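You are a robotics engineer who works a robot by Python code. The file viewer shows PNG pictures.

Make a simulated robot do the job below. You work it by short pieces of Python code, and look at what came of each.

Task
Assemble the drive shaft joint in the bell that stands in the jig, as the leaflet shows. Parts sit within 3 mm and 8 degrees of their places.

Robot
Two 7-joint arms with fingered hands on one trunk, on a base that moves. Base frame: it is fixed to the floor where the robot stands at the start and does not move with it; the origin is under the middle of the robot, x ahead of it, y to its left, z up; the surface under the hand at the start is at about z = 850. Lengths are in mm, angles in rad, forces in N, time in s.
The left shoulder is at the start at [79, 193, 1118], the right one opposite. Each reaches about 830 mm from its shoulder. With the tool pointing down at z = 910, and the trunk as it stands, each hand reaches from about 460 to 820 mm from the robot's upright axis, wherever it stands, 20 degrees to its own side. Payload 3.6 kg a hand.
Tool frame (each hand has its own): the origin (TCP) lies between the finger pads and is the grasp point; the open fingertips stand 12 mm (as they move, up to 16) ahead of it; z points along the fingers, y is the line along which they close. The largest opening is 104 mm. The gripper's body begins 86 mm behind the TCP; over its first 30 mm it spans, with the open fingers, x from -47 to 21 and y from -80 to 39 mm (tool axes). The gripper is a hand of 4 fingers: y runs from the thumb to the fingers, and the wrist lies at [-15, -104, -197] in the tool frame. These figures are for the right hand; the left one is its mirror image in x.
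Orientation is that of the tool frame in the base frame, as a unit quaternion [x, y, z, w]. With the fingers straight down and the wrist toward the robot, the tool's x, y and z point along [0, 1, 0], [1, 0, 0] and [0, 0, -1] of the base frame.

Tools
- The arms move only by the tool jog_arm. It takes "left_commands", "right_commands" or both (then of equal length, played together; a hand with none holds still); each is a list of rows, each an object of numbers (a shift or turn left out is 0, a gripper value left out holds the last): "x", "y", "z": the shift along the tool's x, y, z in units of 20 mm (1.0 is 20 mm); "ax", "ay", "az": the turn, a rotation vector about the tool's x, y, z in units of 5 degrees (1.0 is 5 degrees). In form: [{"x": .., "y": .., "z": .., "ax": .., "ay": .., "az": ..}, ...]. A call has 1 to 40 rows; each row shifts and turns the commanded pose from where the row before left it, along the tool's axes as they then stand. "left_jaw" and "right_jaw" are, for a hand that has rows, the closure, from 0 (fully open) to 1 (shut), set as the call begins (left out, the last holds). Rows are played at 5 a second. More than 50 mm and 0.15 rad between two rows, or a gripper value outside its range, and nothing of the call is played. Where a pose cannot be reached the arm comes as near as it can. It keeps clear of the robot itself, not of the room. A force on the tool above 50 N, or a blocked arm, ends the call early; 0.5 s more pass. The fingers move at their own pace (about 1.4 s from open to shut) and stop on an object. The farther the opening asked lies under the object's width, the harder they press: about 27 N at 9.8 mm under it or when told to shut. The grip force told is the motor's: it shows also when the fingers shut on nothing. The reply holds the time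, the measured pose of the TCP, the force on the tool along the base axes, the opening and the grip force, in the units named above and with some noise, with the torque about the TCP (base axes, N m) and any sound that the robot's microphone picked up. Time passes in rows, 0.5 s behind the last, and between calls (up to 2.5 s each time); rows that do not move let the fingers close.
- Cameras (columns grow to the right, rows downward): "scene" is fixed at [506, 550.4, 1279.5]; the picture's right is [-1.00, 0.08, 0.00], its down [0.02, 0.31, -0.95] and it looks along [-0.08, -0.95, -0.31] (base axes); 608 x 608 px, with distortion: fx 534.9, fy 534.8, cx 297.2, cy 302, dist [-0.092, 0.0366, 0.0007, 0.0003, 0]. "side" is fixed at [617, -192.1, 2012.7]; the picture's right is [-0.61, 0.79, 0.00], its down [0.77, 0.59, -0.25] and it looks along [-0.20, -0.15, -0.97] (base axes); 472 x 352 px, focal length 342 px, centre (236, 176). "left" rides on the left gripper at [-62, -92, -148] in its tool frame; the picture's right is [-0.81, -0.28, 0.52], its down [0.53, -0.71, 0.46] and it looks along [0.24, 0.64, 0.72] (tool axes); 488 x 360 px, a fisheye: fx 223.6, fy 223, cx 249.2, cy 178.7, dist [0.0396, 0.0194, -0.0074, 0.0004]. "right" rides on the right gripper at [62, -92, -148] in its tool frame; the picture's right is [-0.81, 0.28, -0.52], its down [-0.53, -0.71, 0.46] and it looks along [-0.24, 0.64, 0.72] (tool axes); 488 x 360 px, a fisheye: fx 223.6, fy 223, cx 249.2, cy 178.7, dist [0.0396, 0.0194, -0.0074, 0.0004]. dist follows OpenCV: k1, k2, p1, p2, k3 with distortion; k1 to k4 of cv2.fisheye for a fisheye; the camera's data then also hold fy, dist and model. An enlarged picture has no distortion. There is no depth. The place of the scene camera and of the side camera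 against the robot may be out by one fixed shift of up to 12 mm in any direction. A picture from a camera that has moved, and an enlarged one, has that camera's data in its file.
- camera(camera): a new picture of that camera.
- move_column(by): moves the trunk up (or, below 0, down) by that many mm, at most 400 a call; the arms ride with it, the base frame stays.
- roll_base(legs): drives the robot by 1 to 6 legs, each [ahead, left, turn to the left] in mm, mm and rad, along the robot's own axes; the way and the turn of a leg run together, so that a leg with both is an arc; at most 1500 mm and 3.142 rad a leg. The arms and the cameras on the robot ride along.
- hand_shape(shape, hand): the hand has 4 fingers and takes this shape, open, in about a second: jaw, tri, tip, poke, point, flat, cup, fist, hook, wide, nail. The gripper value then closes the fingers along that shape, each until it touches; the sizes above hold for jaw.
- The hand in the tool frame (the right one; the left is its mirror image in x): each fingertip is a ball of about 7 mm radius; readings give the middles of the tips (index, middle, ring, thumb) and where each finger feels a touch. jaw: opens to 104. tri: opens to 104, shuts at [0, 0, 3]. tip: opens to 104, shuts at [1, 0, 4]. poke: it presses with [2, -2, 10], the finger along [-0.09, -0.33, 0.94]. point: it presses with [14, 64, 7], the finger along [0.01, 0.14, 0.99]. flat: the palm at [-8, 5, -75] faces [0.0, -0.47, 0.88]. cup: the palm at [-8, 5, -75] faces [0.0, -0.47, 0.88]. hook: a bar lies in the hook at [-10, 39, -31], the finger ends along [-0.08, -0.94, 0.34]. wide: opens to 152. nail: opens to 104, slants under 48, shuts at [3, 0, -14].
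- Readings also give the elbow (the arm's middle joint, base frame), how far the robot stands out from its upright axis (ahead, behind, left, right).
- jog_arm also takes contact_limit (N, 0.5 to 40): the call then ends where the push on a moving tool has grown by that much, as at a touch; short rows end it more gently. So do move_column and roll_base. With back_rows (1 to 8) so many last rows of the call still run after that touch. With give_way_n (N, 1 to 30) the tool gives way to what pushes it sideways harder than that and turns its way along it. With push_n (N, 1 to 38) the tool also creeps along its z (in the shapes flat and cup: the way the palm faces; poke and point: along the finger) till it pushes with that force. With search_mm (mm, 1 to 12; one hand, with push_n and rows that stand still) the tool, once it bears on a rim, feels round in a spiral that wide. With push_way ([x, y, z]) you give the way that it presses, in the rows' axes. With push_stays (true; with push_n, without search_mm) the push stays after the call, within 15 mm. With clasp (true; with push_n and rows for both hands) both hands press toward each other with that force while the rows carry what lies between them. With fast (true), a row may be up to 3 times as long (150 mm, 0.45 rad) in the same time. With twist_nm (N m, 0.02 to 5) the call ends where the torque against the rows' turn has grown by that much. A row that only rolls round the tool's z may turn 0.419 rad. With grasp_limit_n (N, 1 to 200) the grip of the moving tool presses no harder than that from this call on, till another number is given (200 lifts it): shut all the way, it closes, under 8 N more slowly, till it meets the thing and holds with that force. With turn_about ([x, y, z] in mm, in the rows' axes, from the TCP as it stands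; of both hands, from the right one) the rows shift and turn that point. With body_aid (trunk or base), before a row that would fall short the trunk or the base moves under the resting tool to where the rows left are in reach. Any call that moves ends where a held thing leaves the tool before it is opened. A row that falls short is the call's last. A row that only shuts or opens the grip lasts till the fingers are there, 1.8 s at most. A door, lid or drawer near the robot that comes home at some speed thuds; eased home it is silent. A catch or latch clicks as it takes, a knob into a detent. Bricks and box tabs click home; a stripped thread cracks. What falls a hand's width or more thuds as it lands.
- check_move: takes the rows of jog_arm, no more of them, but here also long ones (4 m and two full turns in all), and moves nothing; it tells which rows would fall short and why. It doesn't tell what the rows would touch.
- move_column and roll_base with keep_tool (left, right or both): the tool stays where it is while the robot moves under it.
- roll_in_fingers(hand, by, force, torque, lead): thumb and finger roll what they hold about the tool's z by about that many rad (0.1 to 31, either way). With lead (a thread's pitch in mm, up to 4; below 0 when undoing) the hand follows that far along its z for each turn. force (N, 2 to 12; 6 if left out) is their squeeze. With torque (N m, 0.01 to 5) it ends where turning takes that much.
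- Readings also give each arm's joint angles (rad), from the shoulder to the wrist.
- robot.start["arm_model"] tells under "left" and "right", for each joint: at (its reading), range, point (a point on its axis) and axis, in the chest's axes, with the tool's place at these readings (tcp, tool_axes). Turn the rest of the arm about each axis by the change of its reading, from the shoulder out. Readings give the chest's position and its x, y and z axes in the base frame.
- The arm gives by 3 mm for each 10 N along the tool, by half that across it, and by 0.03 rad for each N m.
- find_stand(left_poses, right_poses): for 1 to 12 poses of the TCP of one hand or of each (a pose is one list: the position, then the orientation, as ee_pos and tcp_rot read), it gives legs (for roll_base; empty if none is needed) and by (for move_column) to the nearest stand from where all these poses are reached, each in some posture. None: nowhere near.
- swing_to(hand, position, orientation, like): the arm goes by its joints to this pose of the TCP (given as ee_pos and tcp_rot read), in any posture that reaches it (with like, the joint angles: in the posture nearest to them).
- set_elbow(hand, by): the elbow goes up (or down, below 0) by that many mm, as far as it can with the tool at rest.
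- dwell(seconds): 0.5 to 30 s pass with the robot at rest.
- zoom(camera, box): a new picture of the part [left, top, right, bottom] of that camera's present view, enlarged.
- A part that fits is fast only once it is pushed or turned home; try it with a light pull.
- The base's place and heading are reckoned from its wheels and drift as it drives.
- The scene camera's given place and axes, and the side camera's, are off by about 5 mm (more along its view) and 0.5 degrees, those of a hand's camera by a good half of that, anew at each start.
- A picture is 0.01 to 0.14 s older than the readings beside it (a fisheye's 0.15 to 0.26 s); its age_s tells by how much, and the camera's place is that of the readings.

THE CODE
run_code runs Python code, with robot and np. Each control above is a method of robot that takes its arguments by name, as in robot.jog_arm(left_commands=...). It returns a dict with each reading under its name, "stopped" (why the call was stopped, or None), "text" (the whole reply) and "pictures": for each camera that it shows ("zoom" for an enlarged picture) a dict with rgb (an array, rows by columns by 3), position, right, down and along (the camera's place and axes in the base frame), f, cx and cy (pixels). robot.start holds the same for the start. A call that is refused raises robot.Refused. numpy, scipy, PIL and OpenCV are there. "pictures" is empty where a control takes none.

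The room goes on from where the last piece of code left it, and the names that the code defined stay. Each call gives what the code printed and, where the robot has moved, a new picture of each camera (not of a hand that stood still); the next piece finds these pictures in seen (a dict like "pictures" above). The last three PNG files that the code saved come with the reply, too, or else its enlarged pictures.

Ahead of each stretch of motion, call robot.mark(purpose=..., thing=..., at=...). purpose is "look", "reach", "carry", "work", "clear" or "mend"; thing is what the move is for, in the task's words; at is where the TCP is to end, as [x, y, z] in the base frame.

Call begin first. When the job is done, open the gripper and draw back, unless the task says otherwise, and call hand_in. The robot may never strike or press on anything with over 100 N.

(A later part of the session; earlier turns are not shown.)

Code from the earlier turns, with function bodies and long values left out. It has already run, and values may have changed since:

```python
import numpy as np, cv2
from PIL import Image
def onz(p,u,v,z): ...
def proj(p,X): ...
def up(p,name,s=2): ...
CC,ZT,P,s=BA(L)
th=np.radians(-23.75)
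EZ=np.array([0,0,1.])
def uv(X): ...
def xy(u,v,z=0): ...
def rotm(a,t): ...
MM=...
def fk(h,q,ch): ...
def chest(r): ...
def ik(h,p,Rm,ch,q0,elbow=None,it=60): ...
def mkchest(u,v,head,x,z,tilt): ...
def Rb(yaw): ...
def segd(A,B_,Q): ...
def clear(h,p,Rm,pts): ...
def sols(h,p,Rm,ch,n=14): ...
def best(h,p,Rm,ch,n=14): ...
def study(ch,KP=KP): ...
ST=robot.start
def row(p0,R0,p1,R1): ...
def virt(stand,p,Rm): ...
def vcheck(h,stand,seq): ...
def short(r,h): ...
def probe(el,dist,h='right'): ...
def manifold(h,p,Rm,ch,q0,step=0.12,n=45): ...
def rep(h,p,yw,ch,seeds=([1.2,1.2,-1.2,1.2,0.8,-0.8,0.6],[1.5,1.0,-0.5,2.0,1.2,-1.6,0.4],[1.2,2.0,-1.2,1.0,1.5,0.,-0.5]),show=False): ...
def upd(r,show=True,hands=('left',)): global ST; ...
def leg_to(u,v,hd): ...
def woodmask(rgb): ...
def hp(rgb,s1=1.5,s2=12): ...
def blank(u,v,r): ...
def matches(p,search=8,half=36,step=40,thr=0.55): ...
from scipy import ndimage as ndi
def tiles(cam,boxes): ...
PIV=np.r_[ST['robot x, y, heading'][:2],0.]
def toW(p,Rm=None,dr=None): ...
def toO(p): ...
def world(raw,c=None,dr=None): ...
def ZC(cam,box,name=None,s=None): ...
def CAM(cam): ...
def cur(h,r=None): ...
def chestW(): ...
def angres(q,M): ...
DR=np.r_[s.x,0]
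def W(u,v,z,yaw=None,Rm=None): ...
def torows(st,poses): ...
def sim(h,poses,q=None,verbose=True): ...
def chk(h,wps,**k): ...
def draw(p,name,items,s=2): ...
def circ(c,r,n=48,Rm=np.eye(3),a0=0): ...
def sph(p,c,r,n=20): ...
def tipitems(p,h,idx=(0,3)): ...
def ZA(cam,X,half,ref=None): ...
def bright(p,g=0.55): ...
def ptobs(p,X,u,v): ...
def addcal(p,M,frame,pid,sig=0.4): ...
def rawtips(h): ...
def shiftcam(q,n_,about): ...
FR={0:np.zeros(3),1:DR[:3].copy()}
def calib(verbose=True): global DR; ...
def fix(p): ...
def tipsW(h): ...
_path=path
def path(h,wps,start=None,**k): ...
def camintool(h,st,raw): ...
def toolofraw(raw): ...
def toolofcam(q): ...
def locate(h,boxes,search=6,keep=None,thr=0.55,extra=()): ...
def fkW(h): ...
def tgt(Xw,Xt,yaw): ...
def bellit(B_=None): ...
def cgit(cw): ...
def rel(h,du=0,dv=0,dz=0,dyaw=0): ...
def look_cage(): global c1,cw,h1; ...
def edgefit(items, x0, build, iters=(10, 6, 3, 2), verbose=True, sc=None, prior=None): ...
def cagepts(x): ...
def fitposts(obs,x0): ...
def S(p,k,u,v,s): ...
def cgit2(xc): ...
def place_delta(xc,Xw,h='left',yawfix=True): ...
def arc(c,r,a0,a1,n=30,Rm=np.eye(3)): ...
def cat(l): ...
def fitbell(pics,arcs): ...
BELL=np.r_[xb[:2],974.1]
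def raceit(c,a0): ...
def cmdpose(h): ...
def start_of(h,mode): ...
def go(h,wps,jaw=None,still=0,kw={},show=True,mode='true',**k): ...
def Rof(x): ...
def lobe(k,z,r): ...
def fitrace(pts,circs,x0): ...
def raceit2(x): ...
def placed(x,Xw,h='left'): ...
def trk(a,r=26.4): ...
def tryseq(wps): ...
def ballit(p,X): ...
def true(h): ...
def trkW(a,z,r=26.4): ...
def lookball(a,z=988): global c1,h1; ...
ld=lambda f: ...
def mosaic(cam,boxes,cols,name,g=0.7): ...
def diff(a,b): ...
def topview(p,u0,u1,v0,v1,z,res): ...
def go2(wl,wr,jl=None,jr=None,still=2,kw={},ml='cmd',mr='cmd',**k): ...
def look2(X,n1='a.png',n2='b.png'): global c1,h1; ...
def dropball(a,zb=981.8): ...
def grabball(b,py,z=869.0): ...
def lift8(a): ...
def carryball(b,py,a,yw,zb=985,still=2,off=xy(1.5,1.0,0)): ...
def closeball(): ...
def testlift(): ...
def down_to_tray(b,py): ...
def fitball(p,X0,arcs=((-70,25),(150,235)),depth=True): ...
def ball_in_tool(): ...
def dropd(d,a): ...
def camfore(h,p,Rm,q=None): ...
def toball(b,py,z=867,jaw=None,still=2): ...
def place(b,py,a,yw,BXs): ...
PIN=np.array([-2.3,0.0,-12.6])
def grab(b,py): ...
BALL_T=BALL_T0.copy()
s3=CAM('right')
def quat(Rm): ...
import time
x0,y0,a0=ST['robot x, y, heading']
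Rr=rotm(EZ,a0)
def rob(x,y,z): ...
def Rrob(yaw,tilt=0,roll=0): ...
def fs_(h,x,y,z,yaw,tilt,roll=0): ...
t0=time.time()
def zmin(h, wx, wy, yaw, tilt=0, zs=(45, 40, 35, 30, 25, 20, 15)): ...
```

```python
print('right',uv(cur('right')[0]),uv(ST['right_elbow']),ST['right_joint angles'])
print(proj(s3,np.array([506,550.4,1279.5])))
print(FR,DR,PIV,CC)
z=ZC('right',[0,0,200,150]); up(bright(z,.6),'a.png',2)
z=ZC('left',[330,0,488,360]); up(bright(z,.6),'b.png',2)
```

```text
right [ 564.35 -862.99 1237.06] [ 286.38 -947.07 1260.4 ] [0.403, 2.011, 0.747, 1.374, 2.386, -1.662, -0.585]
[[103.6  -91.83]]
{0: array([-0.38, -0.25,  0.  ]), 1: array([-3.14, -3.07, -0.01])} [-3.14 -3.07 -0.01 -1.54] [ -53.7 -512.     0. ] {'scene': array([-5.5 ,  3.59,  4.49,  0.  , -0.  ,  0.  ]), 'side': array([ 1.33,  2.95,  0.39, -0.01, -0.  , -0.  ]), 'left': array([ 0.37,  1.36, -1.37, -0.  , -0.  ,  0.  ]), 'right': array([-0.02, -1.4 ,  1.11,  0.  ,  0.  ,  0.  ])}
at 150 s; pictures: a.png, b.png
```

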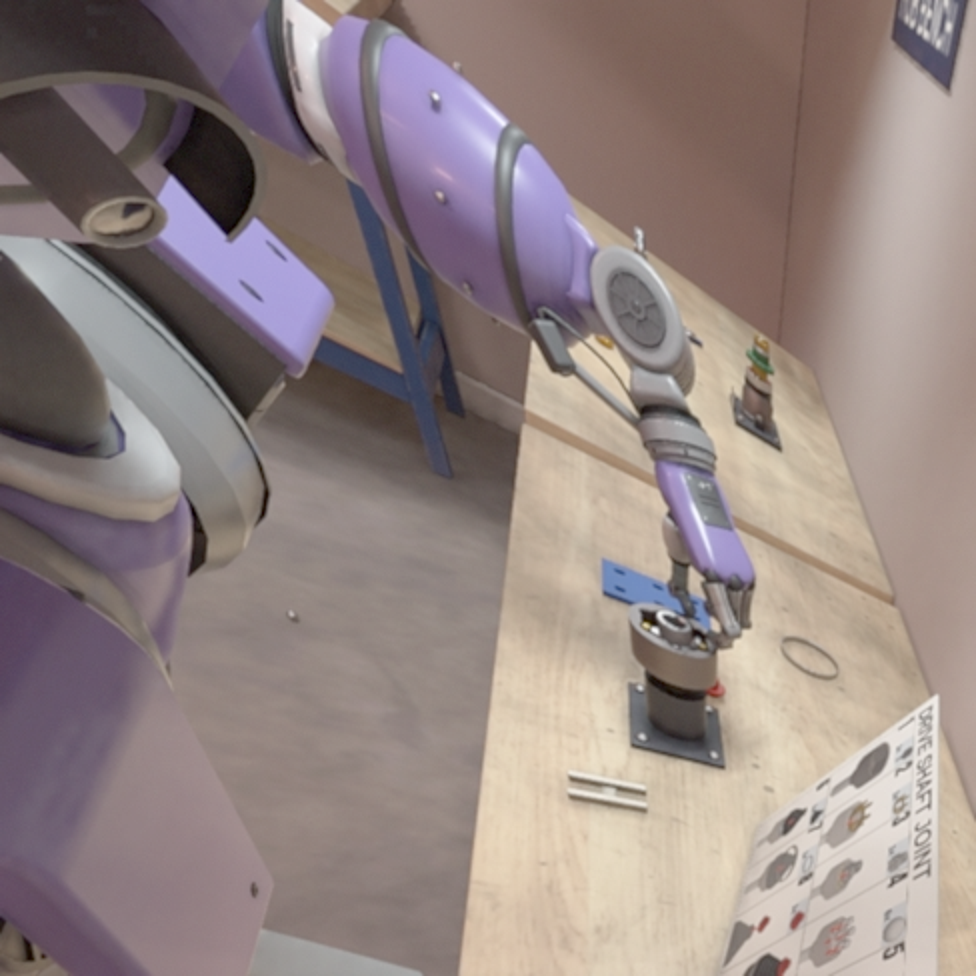

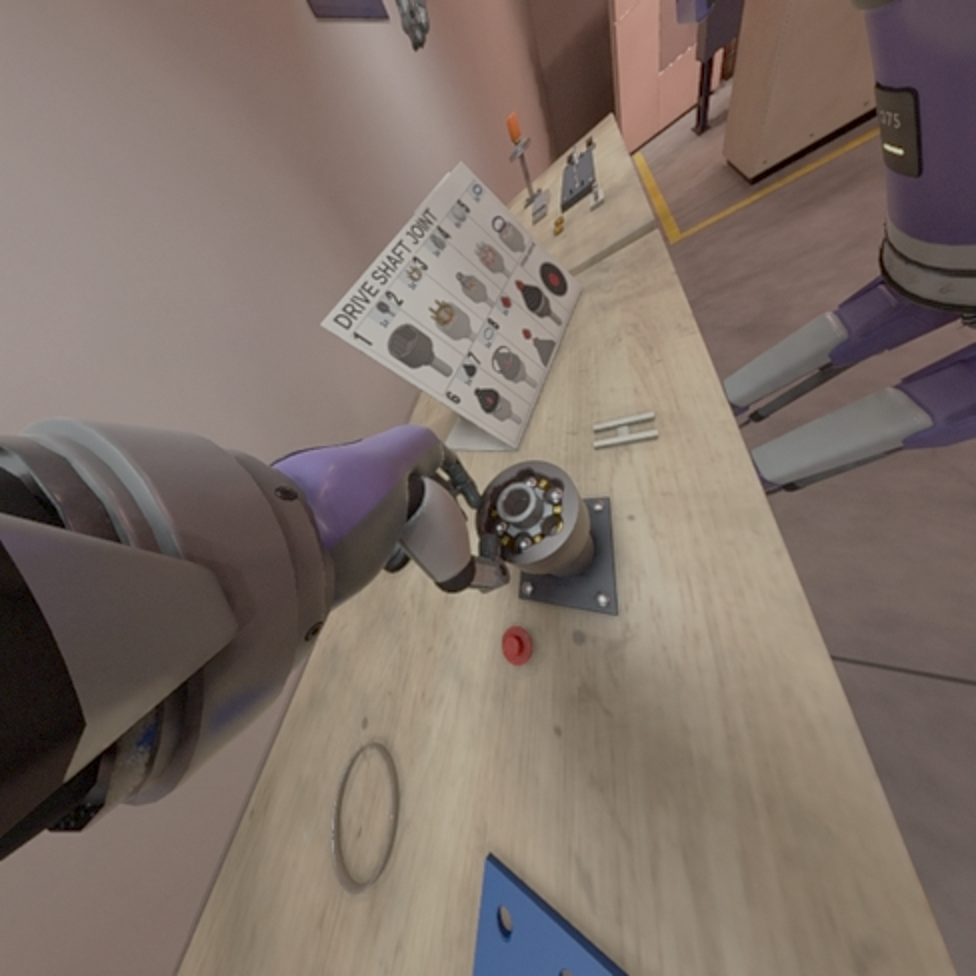

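```python
z=ZC('right',[0,0,200,150])
for nm,(a,b,zz) in dict(leg=(443,475,0),leg2=(456,415,0),wallbase=(520,432,0),ball=(292,615,8.5),nbfront=(530,360,849),corner=(800,360,849),shelf=(320,340,250)).items():
    print(nm,uv(onz(z,a/2,b/2,zz)))
z=ZC('right',[22,45,42,65]); FB=onz(z,520/2,528/2,8.5); print(uv(FB))
print(proj(z,np.array([506,550.4,1279.5])))
for h in ('left','right'):
    m=MM[h]; print(h,m['rng'].round(2).tolist(), np.round(m['pt'],0).tolist())
print(robot.start['chest position'],robot.start['chest axes'],robot.start['stands out'],robot.start['left_joint angles'],robot.start['left_ee_pos'],robot.start['right_joint angles'],robot.start['right_ee_pos'])
```

```text
leg [ -68.63 2048.04    0.  ]
leg2 [ -66.5  2507.39    0.  ]
wallbase [  97.6  2615.94    0.  ]
ball [-252.19 1071.45    8.5 ]
nbfront [323.2  740.53 849.  ]
corner [ 908.34 1849.51  849.  ]
shelf [-226.84 1953.05  250.  ]
[-251.49 1069.8     8.5 ]
[[  296.88 -2482.85]]
left [[-1.15, 2.97], [-0.4, 2.57], [-2.57, 2.57], [0.03, 2.51], [-2.86, 2.86], [-2.01, 2.01], [-3.0, 3.0]] [[20.0, 125.0, 0.0], [20.0, 193.0, 0.0], [67.0, 202.0, 81.0], [164.0, 197.0, 278.0], [156.0, 127.0, 344.0], [102.0, -37.0, 436.0], [153.0, -37.0, 416.0]]
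right [[-1.15, 2.97], [-0.4, 2.57], [-2.57, 2.57], [0.03, 2.51], [-2.86, 2.86], [-2.01, 2.01], [-3.0, 3.0]] [[20.0, -125.0, 0.0], [20.0, -193.0, 0.0], [1.0, -282.0, 20.0], [-36.0, -486.0, 94.0], [-18.0, -500.0, 189.0], [31.0, -469.0, 376.0], [82.0, -469.0, 356.0]]
[61.5, -1.1, 1128.3] [[0.8515, 0.0, -0.5243], [0.0, 1.0, 0.0], [0.5243, 0.0, 0.8515]] [558.0, 273.0, 269.0, 557.0] [2.618, 0.096, -1.072, 1.382, 1.311, -2.011, 1.19] [480.7, -52.1, 1249.5] [0.756, 1.869, 0.578, 1.567, 1.841, -1.686, 0.159] [389.1, -453.1, 1234.9]
at 150 s; pictures: 931_zoom.png, 932_zoom.png
```

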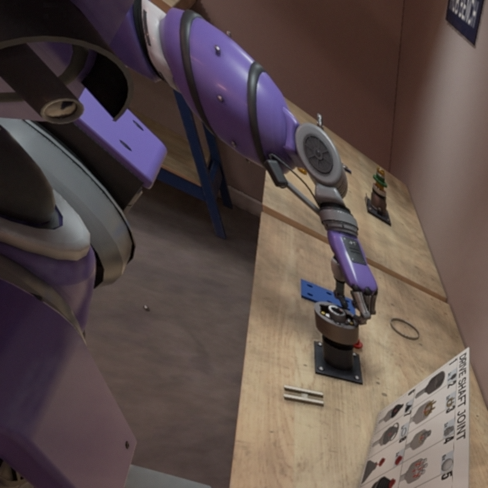

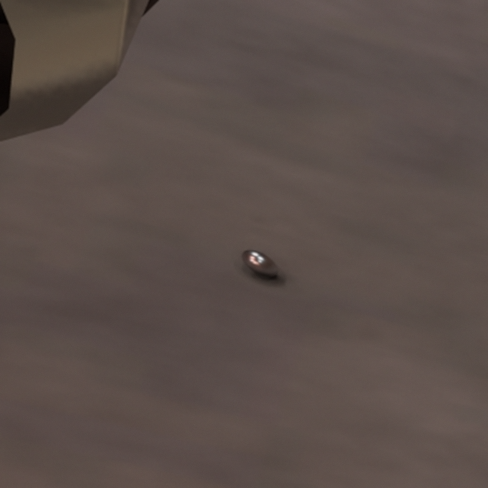

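```python
def chR(x,z,tilt): return np.array([x,0,z],float),rotm(np.array([0,1.,0]),np.radians(tilt))
def Rl(yaw,tilt=0,roll=0):
    c,s=np.cos(np.radians(yaw)),np.sin(np.radians(yaw))
    return np.array([[-s,c,0],[c,s,0],[0,0,-1.]]).T@rotm(np.array([1.,0,0]),np.radians(tilt))@rotm(np.array([0,1.,0]),np.radians(roll))
q=np.array(ST['left_joint angles']); P_,R_,pts,axs=fk('left',q,chestW()); print([(R_.T@(pts[i]-P_)).round() for i in (5,6)], (R_.T@axs[6]).round(2))
rng=np.random.default_rng(0)
def solve(h,p,Rm,ch,n=12):
    lo,hi=MM[h]['rng'].T; out=[]
    for i in range(n):
        q0=rng.uniform(lo,hi)*0.6+0.2*(lo+hi); q,e,pts=ik(h,p,Rm,ch,q0)
        if e<1: out.append((q,pts))
    return out
for ch in (chR(145,827,50),):
  for yaw in (-30,0,30,60,90):
    Rm=Rl(yaw); w=np.array([160,230,0.]); o=Rm@np.array([15,-104,-197.])
    for z in (60,40,30,20,10,0):
        s_=solve('left',np.array([w[0]-o[0],w[1]-o[1],z]),Rm,ch,6)
        if not s_: break
        last=(z,s_[0][0].round(2))
    print(yaw,last)
```

```text
[array([  15., -104., -197.]), array([  15.,  -71., -153.])] [-0.  -0.6 -0.8]
-30 (20, array([ 0.64,  0.11, -0.2 ,  0.5 , -0.57,  0.44,  0.31]))
0 (20, array([ 0.66,  0.18, -0.49,  0.51, -2.47, -0.42,  2.97]))
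30 (20, array([ 0.65,  0.14, -0.33,  0.51, -1.97, -0.47,  2.8 ]))
60 (20, array([ 0.64,  0.01,  0.22,  0.51, -1.96, -0.44,  2.75]))
90 (20, array([ 0.76,  0.28, -1.07,  0.51,  2.79,  0.83, -0.17]))
at 150 s; pictures: none, as the robot has not moved
```

```python
s2=CAM('side')
for a,b in [(600,0),(720,180),(830,340),(940,505),(940,700)]: print(uv(onz(s2,a/2,b/2,0)))
z=ZC('right',[0,0,200,150])
for a,b in [(175,690),(200,590),(270,420),(290,380)]: print(uv(onz(z,a/2,b/2,0)))
print('scene cam in zoom',proj(z,np.array([506,550.4,1279.5])))
p_,R_=start_of('left','cmd')
wp=[(p_+[0,0,25],R_),W(490,-110,1035,-45)]
st,po=_path('left',wp,start=(p_,R_)); sim('left',po); print(len(po),short(robot.check_move(left_commands=torows(st,po)),'left'))
```

```text
[ -600.52 -1274.23     0.  ]
[-579.83 -494.04    0.  ]
[-572.68  115.5     0.  ]
[-557.53  666.87    0.  ]
[-236.37 1073.58    0.  ]
[-361.44  725.64    0.  ]
[-384.07 1082.86    0.  ]
[-397.33 1950.02   -0.  ]
[-396.12 2229.04    0.  ]
scene cam in zoom [[ 152.51 -164.33]]
sim err 0.0 min leaflet clearance 150 lowest elbow 1168.0 end elbow [ 140.  -10. 1196.] [ 1.57  2.04 -0.82  2.09  2.31 -1.15 -0.7 ]
5 ok
at 150 s; pictures: scene, side, 934_zoom.png
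```

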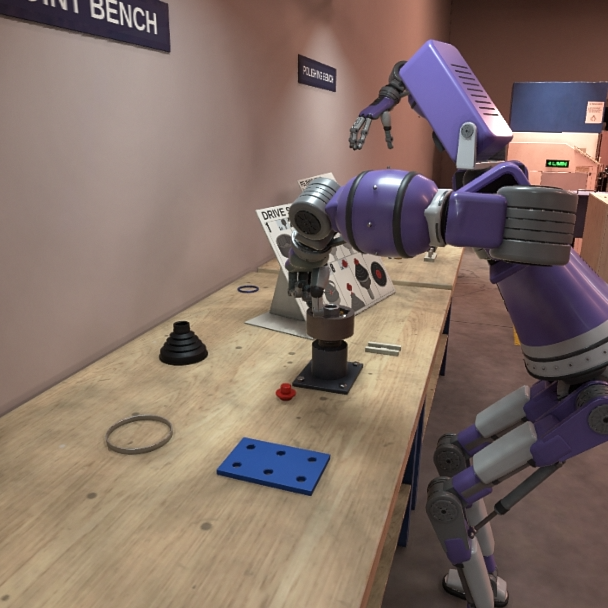

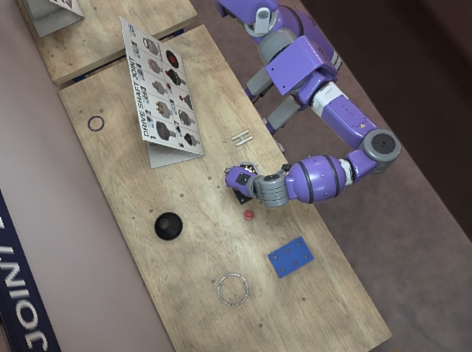

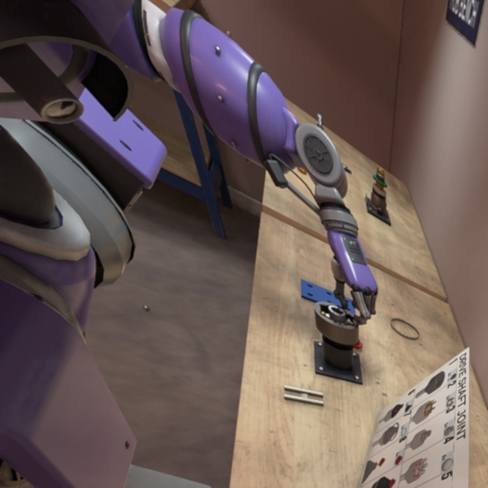

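```python
robot.mark(purpose='clear',thing='ball',at=[float(c) for c in toO(xy(490,-110,1035))])
go('left',wp,mode='cmd',still=0,vmax=40,wmax=7)
lg=leg_to(-70,170,45); print(lg)
robot.mark(purpose='mend',thing='fallen ball',at=[float(c) for c in toO(FB)])
r=upd(robot.roll_base(legs=[lg]),hands=('left','right')); print(r['robot x, y, heading'],r['stands out'],r['chest position'])
```

```text
stopped: None t 151.3
left uv [ 491.69 -111.56 1035.06] yaw -45.0 tilt [0.23 0.04] F [0.1, -0.7, 0.8] T [0.0, 0.0, -0.03] gap 26.9 grip 0.1 elbow [ 134.   -5. 1191.] q [ 1.58  2.03 -0.81  2.09  2.3  -1.16 -0.69]
  tips [[-1.7, 21.0, -14.1], [8.1, -4.0, -47.9], [24.8, -7.2, -54.6], [-2.7, -20.7, -15.2]]
  extra {"left joints allow a turn about the tool's z of": [1.222, -3.491]}
[52.348404640566805, 713.6806611460155, 0.7618824660487951]
stopped: None t 158.2
left uv [ -73.54  672.94 1033.46] yaw -1.9 tilt [0.13 0.22] F [0.0, -1.0, -0.6] T [0.01, 0.02, -0.01] gap 26.9 grip 0.1 elbow [-414.  504. 1191.] q [ 1.58  2.03 -0.81  2.08  2.3  -1.16 -0.69]
  tips [[-1.7, 21.0, -14.1], [8.1, -4.0, -47.9], [24.8, -7.2, -54.6], [-2.7, -20.7, -15.2]]
right uv [ 495.7   175.84 1235.76] yaw 93.1 tilt [-0.11  0.02] F [-0.7, 0.2, -0.2] T [0.01, 0.03, -0.01] gap 103.4 grip 0.1 elbow [ 346.  -79. 1259.] q [ 0.4   2.02  0.75  1.37  2.39 -1.66 -0.59]
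  tips [[6.4, 57.6, 2.8], [-11.4, 59.2, 3.8], [-28.4, 58.8, -0.4], [0.0, -58.9, 2.3]]
[4.5, 181.5, 0.36] [483.0, 275.0, 569.0, 561.0] [63.7, 201.3, 1123.4]
at 158 s; pictures: scene, right, left, side
```

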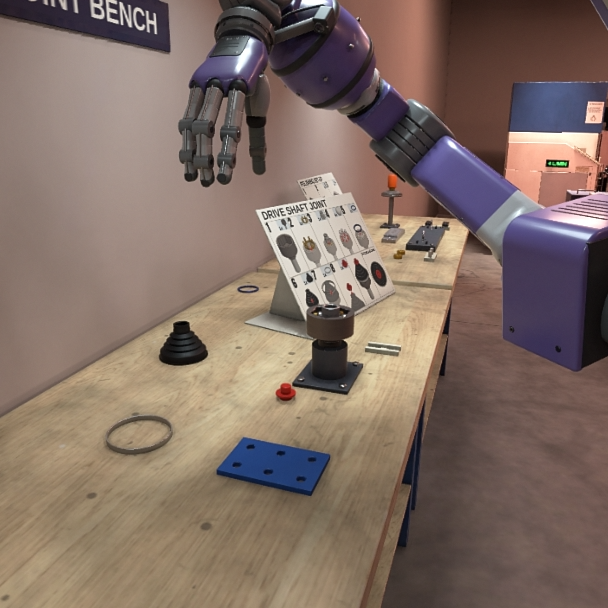

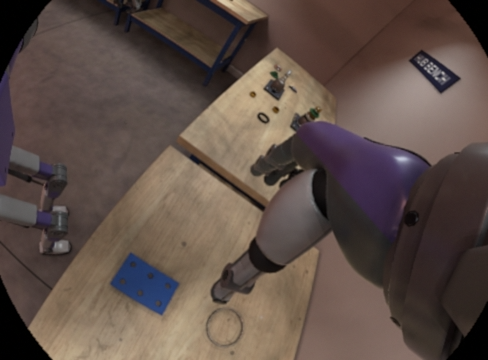

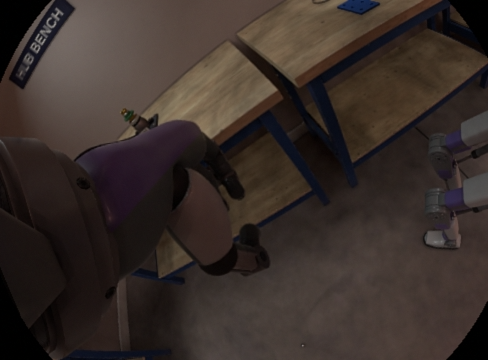

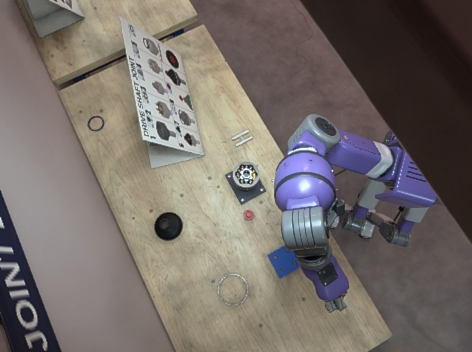

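```python
zl=ZC('left',[288,330,318,360]); up(bright(zl,.5),'a.png',1)
zr=ZC('right',[0,0,150,150]); up(bright(zr,.5),'b.png',2)
print(proj(zl,FB),proj(zr,FB))
```

```text
[[256.03 271.73]] [[367.92 449.96]]
at 158 s; pictures: a.png, b.png
```

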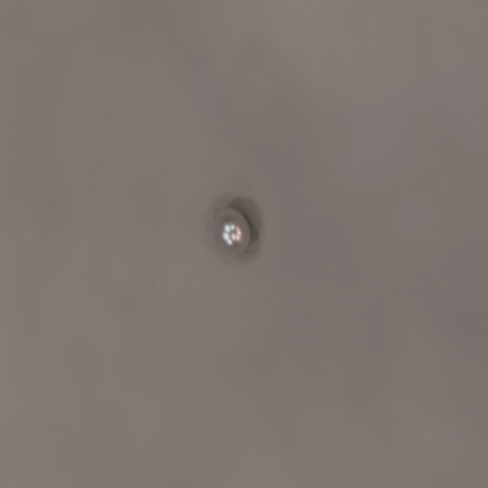

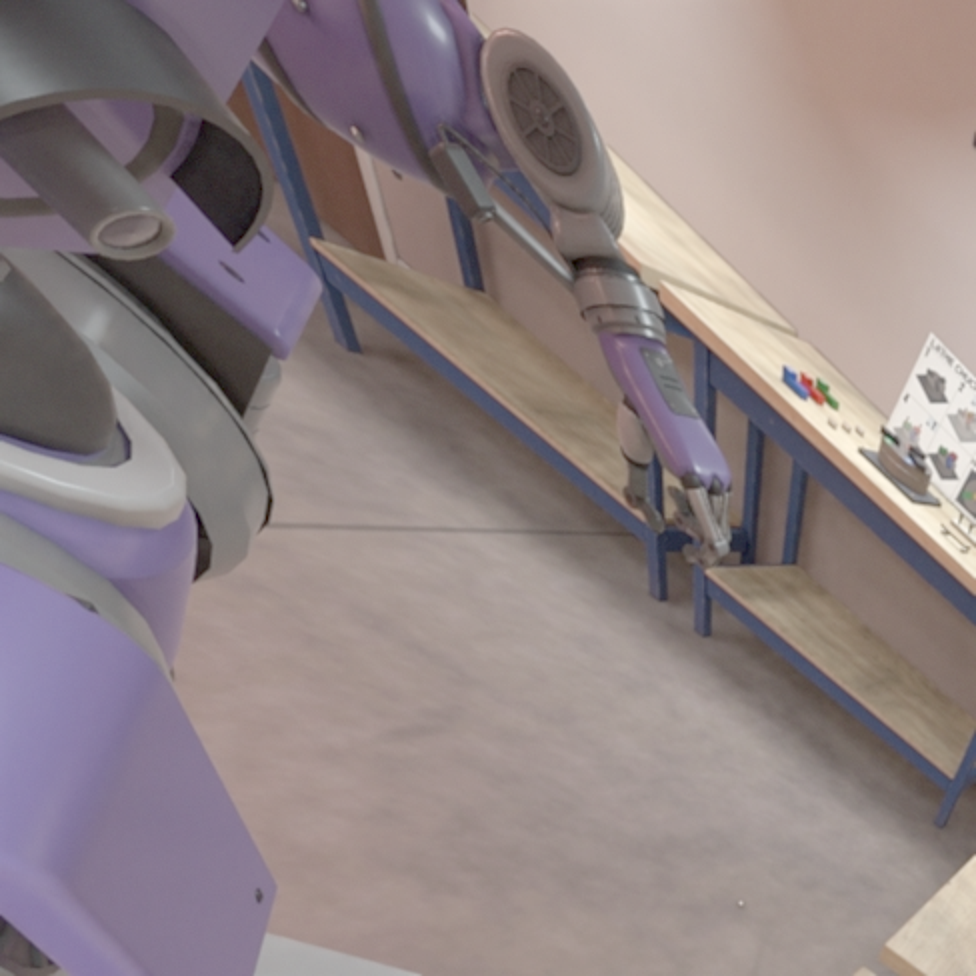

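```python
FB1=onz(zl,232,232,8.5); print(uv(FB1))
def base():
    x,y,a=ST['robot x, y, heading']; return toW(np.array([x,y,0.]),rotm(EZ,a))
def RW(x,y,z,yaw,tilt=0):
    b,Rb_=base(); return b+Rb_@np.array([x,y,z]),Rb_@Rl(yaw,tilt)
def inR(X):
    b,Rb_=base(); return Rb_.T@(np.array(X)-b)
p_,R_=start_of('left','cmd'); print(inR(p_),inR(FB1))
for ye in (10,40):
    wp=[RW(375,400,880,-45+(ye+45)*.3),RW(350,370,660,-45+(ye+45)*.7),RW(270,297,440,ye)]
    st,po=_path('left',wp,start=(p_,R_),vmax=45,wmax=7); sim('left',po); c=robot.check_move(left_commands=torows(st,po)); print(len(po),c['text'][:700])
```

```text
[-235.04 1074.16    8.5 ]
[ 338.98  375.55 1036.33] [498.2  777.68  10.04]
sim err 0.1 min leaflet clearance 941 lowest elbow 902.0 end elbow [-218.  578.  902.] [ 1.01  0.85 -2.02  1.42 -0.61 -0.9   2.51]
16 every row is in reach
left fingertips at the last pose, as now bent (base frame): [[171.0, 564.0, 454.0], [145.0, 559.0, 488.0], [133.0, 573.0, 495.0], [135.0, 542.0, 455.0]]
sim err 0.0 min leaflet clearance 941 lowest elbow 886.0 end elbow [-203.  566.  886.] [ 0.98  0.77 -1.91  1.45 -0.23 -1.14  2.62]
16 every row is in reach
left fingertips at the last pose, as now bent (base frame): [[164.0, 572.0, 454.0], [143.0, 555.0, 488.0], [127.0, 561.0, 495.0], [144.0, 535.0, 455.0]]
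at 158 s; pictures: scene, side
```

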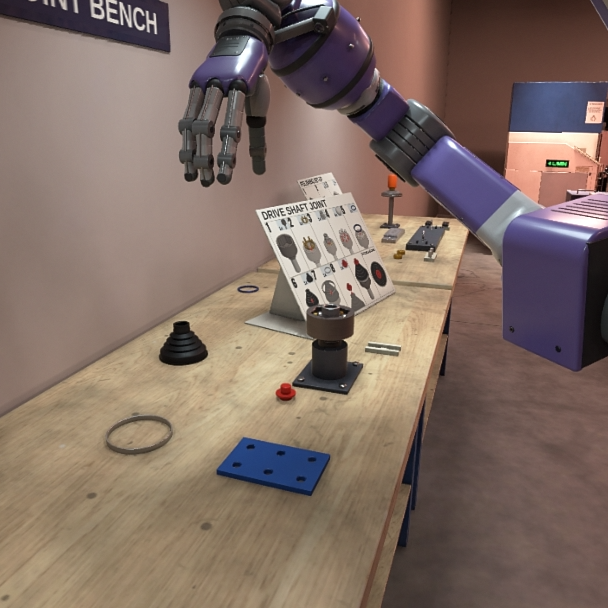

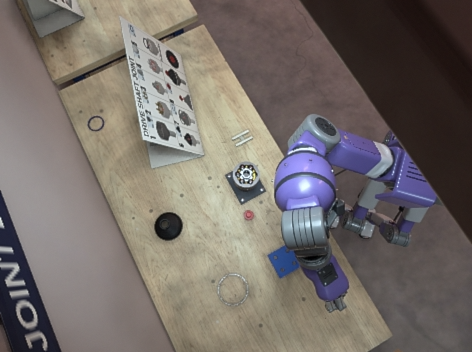

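```python
ye=15
Rm=Rl(ye); o=Rm@np.array([15,-104,-197.]); PK=np.array([180,240,0])-o*[1,1,0]; print(PK)
pw,Rw=RW(PK[0],PK[1],430,ye)
qh,e,pts=ik('left',pw,Rw,chestW(),[0.8,0.6,-1.6,1.4,2.2,0.8,-0.5]); print(qh.round(2),e,inR(pts[3]).round())
q=qh.copy()
for f in np.linspace(0,1,5):
    ch=chR(63+f*100,1126-348*f,31.6+f*22); q,e,pts=ik('left',np.array([PK[0],PK[1],430-348*f]),Rm,ch,q); print(q.round(2),round(e,1),pts[3].round())
for z in (40,10,-6):
    q,e,pts=ik('left',np.array([PK[0],PK[1],z]),Rm,ch,q); print(z,q.round(2),round(e,1),pts[3].round())
q0=np.array(ST['left_joint angles'])
for f in np.linspace(0,1,6): print(inR(fk('left',q0+(qh-q0)*f,chestW())[0]).round())
```

```text
[284.34 252.43   0.  ]
[ 0.79  0.77 -1.62  1.39  2.59  0.89 -0.88] 0.031083086025581793 [136. 385. 874.]
[ 0.78  0.75 -1.62  1.38  2.59  0.89 -0.88] 0.0 [136. 385. 874.]
[ 0.82  0.77 -1.6   1.41  2.54  0.92 -0.87] 0.0 [145. 389. 786.]
[ 0.85  0.78 -1.57  1.44  2.49  0.95 -0.85] 0.0 [154. 392. 698.]
[ 0.88  0.79 -1.55  1.46  2.44  0.97 -0.83] 0.0 [163. 394. 611.]
[ 0.92  0.8  -1.53  1.47  2.38  0.99 -0.81] 0.0 [172. 396. 523.]
40 [ 0.92  0.67 -1.53  1.21  2.32  0.9  -0.7 ] 0.0 [173. 363. 499.]
10 [ 0.93  0.56 -1.54  0.98  2.24  0.83 -0.58] 0.0 [174. 332. 482.]
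-6 [ 0.93  0.48 -1.55  0.83  2.19  0.79 -0.49] 0.0 [175. 311. 472.]
[ 338.  375. 1036.]
[439. 345. 955.]
[498. 325. 832.]
[493. 306. 678.]
[414. 283. 530.]
[284. 252. 430.]
at 158 s; pictures: none, as the robot has not moved
```

```python
H_=25
bO=toO(FB1); Rz=rotm(EZ,np.radians(H_)+th); cO=bO-Rz@PK; cu=uv(cO); print(cu)
lg=leg_to(cu[0],cu[1],H_); print(lg)
robot.mark(purpose='mend',thing='fallen ball',at=[float(c) for c in toO(FB1)])
r=upd(robot.roll_base(legs=[lg]),hands=('left','right')); print(r['robot x, y, heading'],r['stands out'],r['chest position'])
print(inR(FB1))
```

```text
[-407.79  723.28   10.04]
[37.639198975380346, 652.5600569331538, -0.3381833843500709]
stopped: None t 164.4
left uv [-230.87 1204.08 1035.86] yaw -20.8 tilt [0.17 0.19] F [0.5, -0.3, 0.0] T [0.02, 0.02, 0.02] gap 26.9 grip 0.2 elbow [-614. 1146. 1192.] q [ 1.58  2.03 -0.81  2.08  2.3  -1.16 -0.69]
  tips [[-1.7, 21.0, -14.1], [8.1, -4.0, -47.9], [24.8, -7.2, -54.6], [-2.7, -20.7, -15.2]]
right uv [ 147.52  549.96 1236.56] yaw 74.2 tilt [-0.11  0.04] F [-0.7, 0.7, -0.7] T [0.01, 0.03, -0.03] gap 103.4 grip 0.0 elbow [ -84.  347. 1262.] q [ 0.4   2.02  0.75  1.37  2.39 -1.66 -0.59]
  tips [[6.4, 57.6, 2.8], [-11.4, 59.2, 3.8], [-28.4, 58.8, -0.4], [0.0, -58.9, 2.3]]
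[-74.2, 816.4, 0.034] [483.0, 274.0, 568.0, 562.0] [-12.8, 817.0, 1124.2]
[279.98 259.07  10.04]
at 164 s; pictures: scene, right, left, side
```

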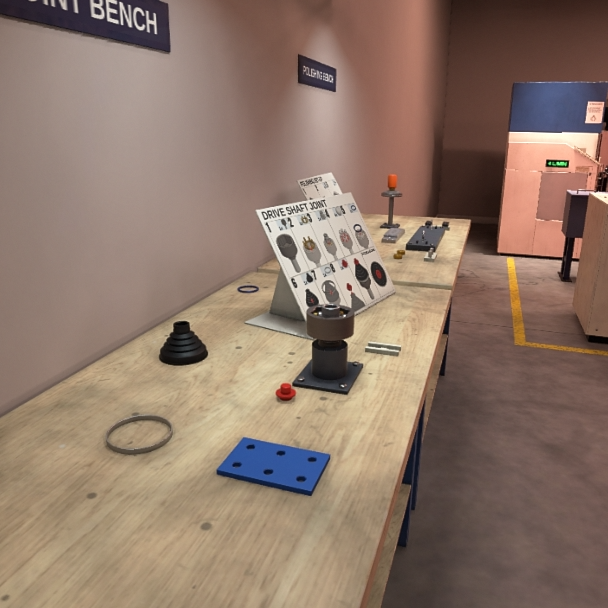

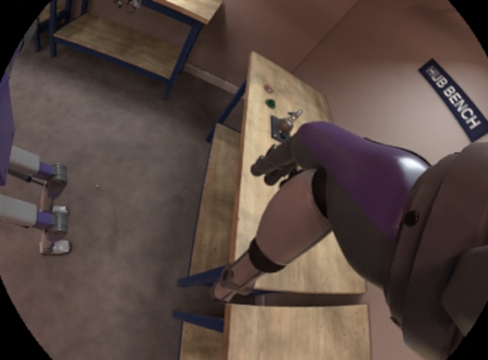

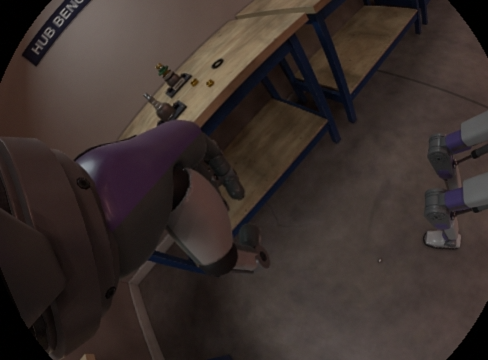

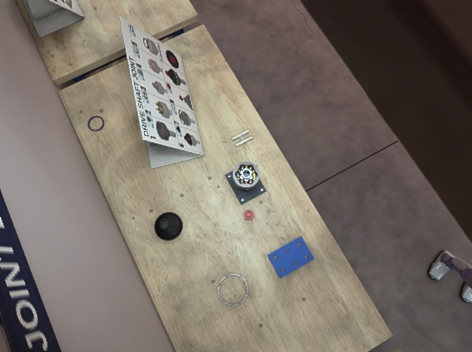

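```python
zl=ZC('left',[365,246,395,276]); zr=ZC('right',[82,171,112,201])
def spot(p):
    g=p['rgb'].astype(float).sum(2); g=ndi.gaussian_filter(g,4); i,j=np.unravel_index(g.argmax(),g.shape); return j,i
print(spot(zl),spot(zr))
for p in (zl,zr): print(inR(onz(p,*spot(p),8.5)))
Image.fromarray(np.hstack([bright(zl,.6)['rgb'],bright(zr,.6)['rgb']])).save('a.png')
c2=ZA('side',BELL,29); up(bright(c2,.8),'b.png',2)
c1=ZA('scene',BELL,40); up(bright(c1,.8),'c.png',1)
```

```text
(np.int64(227), np.int64(229)) (np.int64(256), np.int64(241))
[281.51 253.41  10.04]
[274.1  252.81  10.04]
at 164 s; pictures: a.png, b.png, c.png
```

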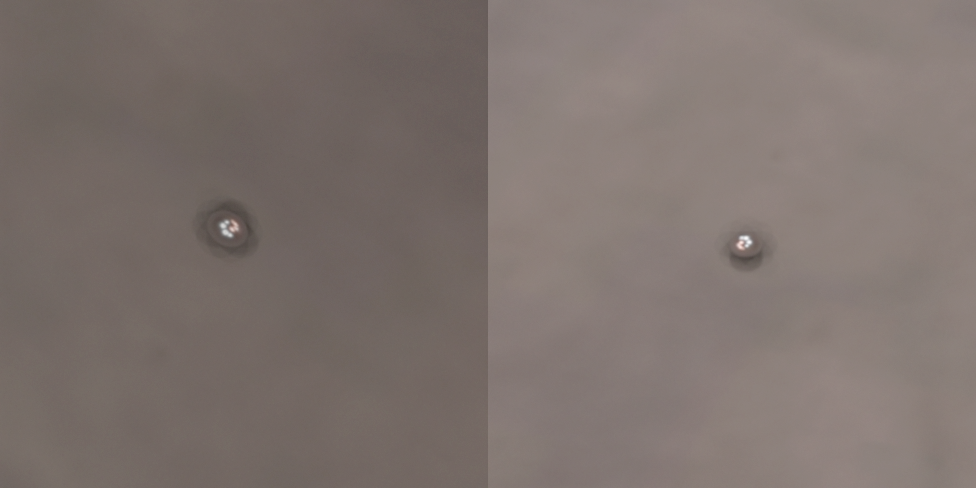

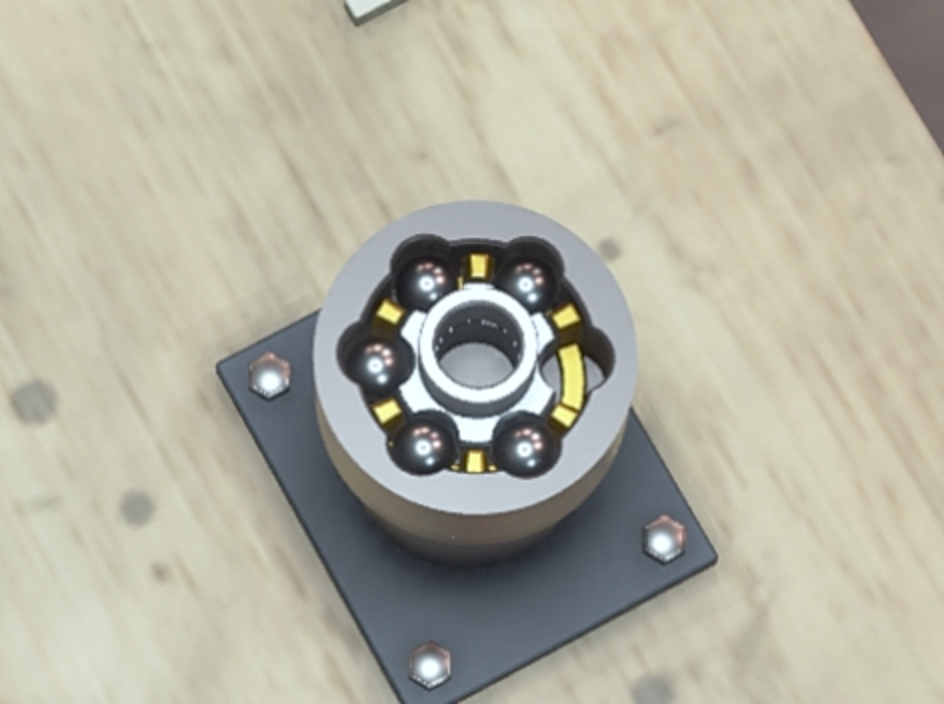

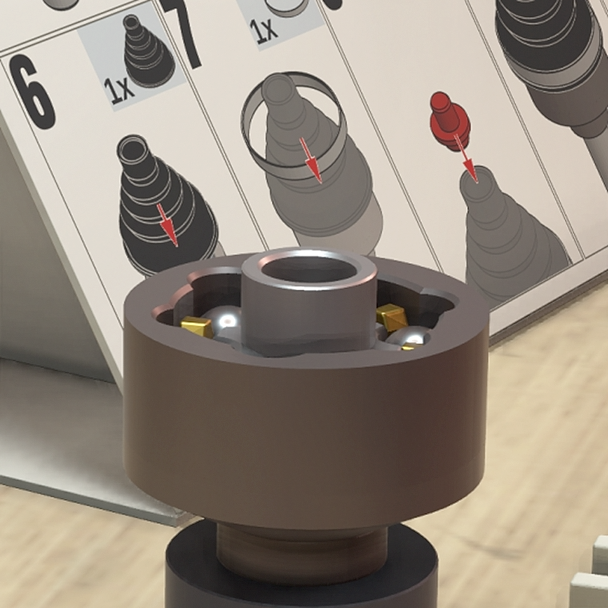

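```python
def odo(p,Rm): return [float(a) for a in toO(p)],quat(rotm(EZ,-DR[2])@Rm)
pw,Rw=RW(281,254,435,15); po_,qo_=odo(pw,Rw)
robot.mark(purpose='mend',thing='fallen ball',at=[po_[0],po_[1],0.])
r=upd(robot.swing_to(hand='left',position=po_,orientation=qo_,like=[float(a) for a in qh])); print(inR(cur('left')[0]),inR(toW(ST['left_elbow'])),r['trunk travel left (down, up)'])
if r['stopped'] is None:
    r=upd(robot.move_column(by=float(r['trunk travel left (down, up)'][0])),hands=('left','right')); print(r['text'][:300]); print(inR(cur('left')[0]),inR(cur('right')[0]),r['trunk travel left (down, up)'],r['stands out'],inR(toW(r['chest position'])),r['chest axes'])
```

```text
stopped: None t 167.3
left uv [-232.31 1069.73  434.16] yaw 39.9 tilt [-0.05 -0.25] F [-0.1, 0.2, -0.6] T [0.01, -0.01, -0.02] gap 26.9 grip 0.0 elbow [-455. 1124.  872.] q [ 0.73  0.78 -1.54  1.42  2.58  0.88 -0.92]
  tips [[-1.7, 21.0, -14.1], [8.1, -4.0, -47.9], [24.8, -7.2, -54.6], [-2.7, -20.7, -15.2]]
[280.59 253.71 435.7 ] [124.17 391.31 871.9 ] [-345.0, 191.0]
stopped: None t 172.0
left uv [-231.62 1070.14   89.16] yaw 39.9 tilt [-0.25  0.05] F [-0.3, 0.0, -0.2] T [0.0, 0.0, -0.01] gap 26.9 grip 0.1 elbow [-476. 1095.  533.] q [ 0.48  0.7  -0.96  1.44  2.26  0.76 -1.08]
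  tips [[-1.7, 21.0, -14.1], [8.1, -4.0, -47.9], [24.8, -7.2, -54.6], [-2.7, -20.7, -15.2]]
right uv [147.08 549.99 890.66] yaw 74.2 tilt [0.04 0.11] F [0.7, -0.6, 0.4] T [0.0, 0.0, 0.0] gap 103.4 grip 0.0 elbow [-32. 345. 864.] q [ 0.93  1.79  0.79  1.61  2.3  -1.84 -0.37]
  tips [[6.4, 57.6, 2.8], [-11.4, 59.2, 3.8], [-28.4, 58.8, -0.4], [0.0, -58.9, 2.3]]
time_s: 172.0
left_ee_pos: [198.4, 1079.8, 90.7]
left_tcp_rot: [0.595, 0.804, -0.001, -0.002]
left_ft_force: [-0.3, 0.0, -0.2]
left_torque: [0.0, 0.0, -0.01]
left_finger_gap: 26.9
left_grasp_force: 0.1
left_shape: nail
left_fingertips: [[-1.7, 21.0, -14.1], [8.1, -4.0, -47.9], [24.8, -7.2, -54.6], [
[281.39 253.78  90.7 ] [ 406.51 -377.34  892.2 ] [0.0, 536.0] [483.0, 290.0, 454.0, 579.0] [147.58  -3.02 789.3 ] [[0.6745, 0.0183, -0.7381], [-0.0271, 0.9996, 0.0], [0.7378, 0.02, 0.6747]]
at 172 s; pictures: scene, right, left, side
```

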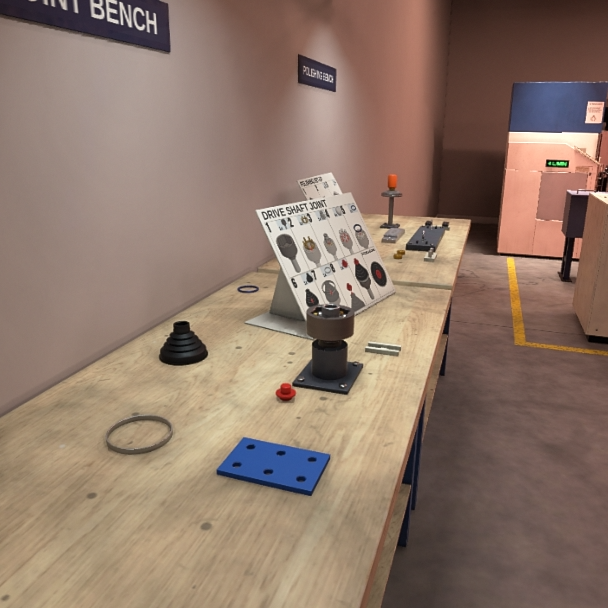

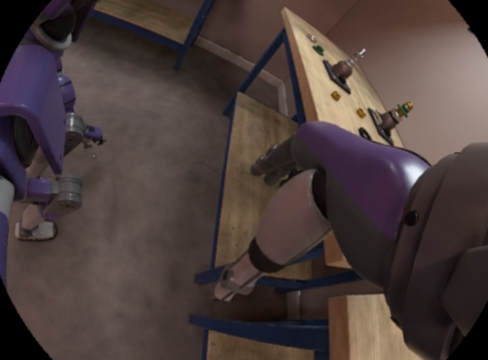

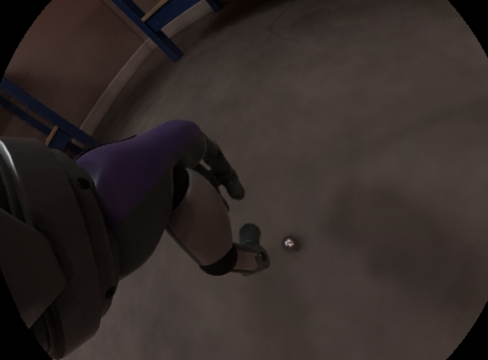

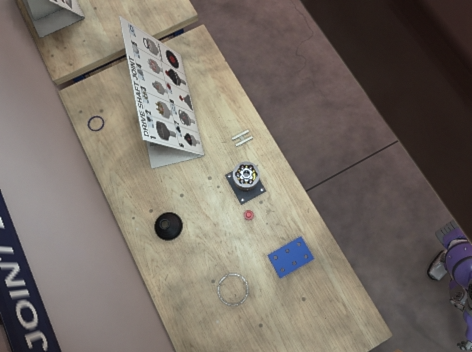

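```python
zl=ZC('left',[265,218,315,268]); zr=ZC('right',[80,135,110,165])
X0=onz(zl,*spot(zl),8.5); print(inR(X0))
def fitfloor(p,X0):
    def build(x,p_):
        c=x[:3]; d=c-p['position']; dist=np.linalg.norm(d); d/=dist; a=np.cross(p['down'],d); a/=np.linalg.norm(a); b_=np.cross(d,a)
        an=np.radians(np.linspace(0,360,60,endpoint=False))
        return c+8.5*(np.outer(np.cos(an),a)+np.outer(np.sin(an),b_)),np.outer(-np.sin(an),a)+np.outer(np.cos(an),b_)
    return edgefit([p],X0,build,iters=(20,10,5,3),verbose=False,prior=lambda x:[(x[2]-X0[2])*20])
Xb=fitfloor(zl,X0); print(inR(Xb))
draw(bright(zl,.5),'a.png',ballit(zl,Xb),2); draw(bright(zr,.5),'b.png',ballit(zr,Xb),2)
pc,Rc_=cmdpose('left'); print(inR(pc),PIN,BALL_T)
for z in (-4,-8,-12,-16,-20):
    g=Xb-Rc_@PIN; g[2]=z
    print(z,inR(g),robot.check_move(left_commands=[row(pc,Rc_,g,Rc_)])['text'][:250])
```

```text
[278.86 255.29  10.04]
[277.84 253.42  10.04]
[280.99 253.97  90.05] [ -2.3   0.  -12.6] [ -2.4  -0.8 -12.4]
-4 [277.24 255.64  -2.46] every row is in reach
left fingertips at the last pose, as now bent (base frame): [[215.0, 1086.0, 12.0], [188.0, 1088.0, 45.0], [180.0, 1103.0, 53.0], [175.0, 1073.0, 12.0]]
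-8 [277.24 255.64  -6.46] every row is in reach
left fingertips at the last pose, as now bent (base frame): [[215.0, 1086.0, 8.0], [188.0, 1088.0, 41.0], [180.0, 1103.0, 49.0], [175.0, 1073.0, 8.0]]
-12 [277.24 255.64 -10.46] every row is in reach
left fingertips at the last pose, as now bent (base frame): [[215.0, 1086.0, 4.0], [188.0, 1088.0, 37.0], [180.0, 1103.0, 45.0], [175.0, 1073.0, 4.0]]
-16 [277.24 255.64 -14.46] every row is in reach
left fingertips at the last pose, as now bent (base frame): [[215.0, 1086.0, 0.0], [188.0, 1088.0, 33.0], [180.0, 1103.0, 41.0], [175.0, 1073.0, 0.0]]
-20 [277.24 255.64 -18.46] every row is in reach
left fingertips at the last pose, as now bent (base frame): [[215.0, 1086.0, -4.0], [188.0, 1088.0, 29.0], [180.0, 1103.0, 37.0], [175.0, 1073.0, -4.0]]
at 172 s; pictures: scene, side, a.png, b.png
```

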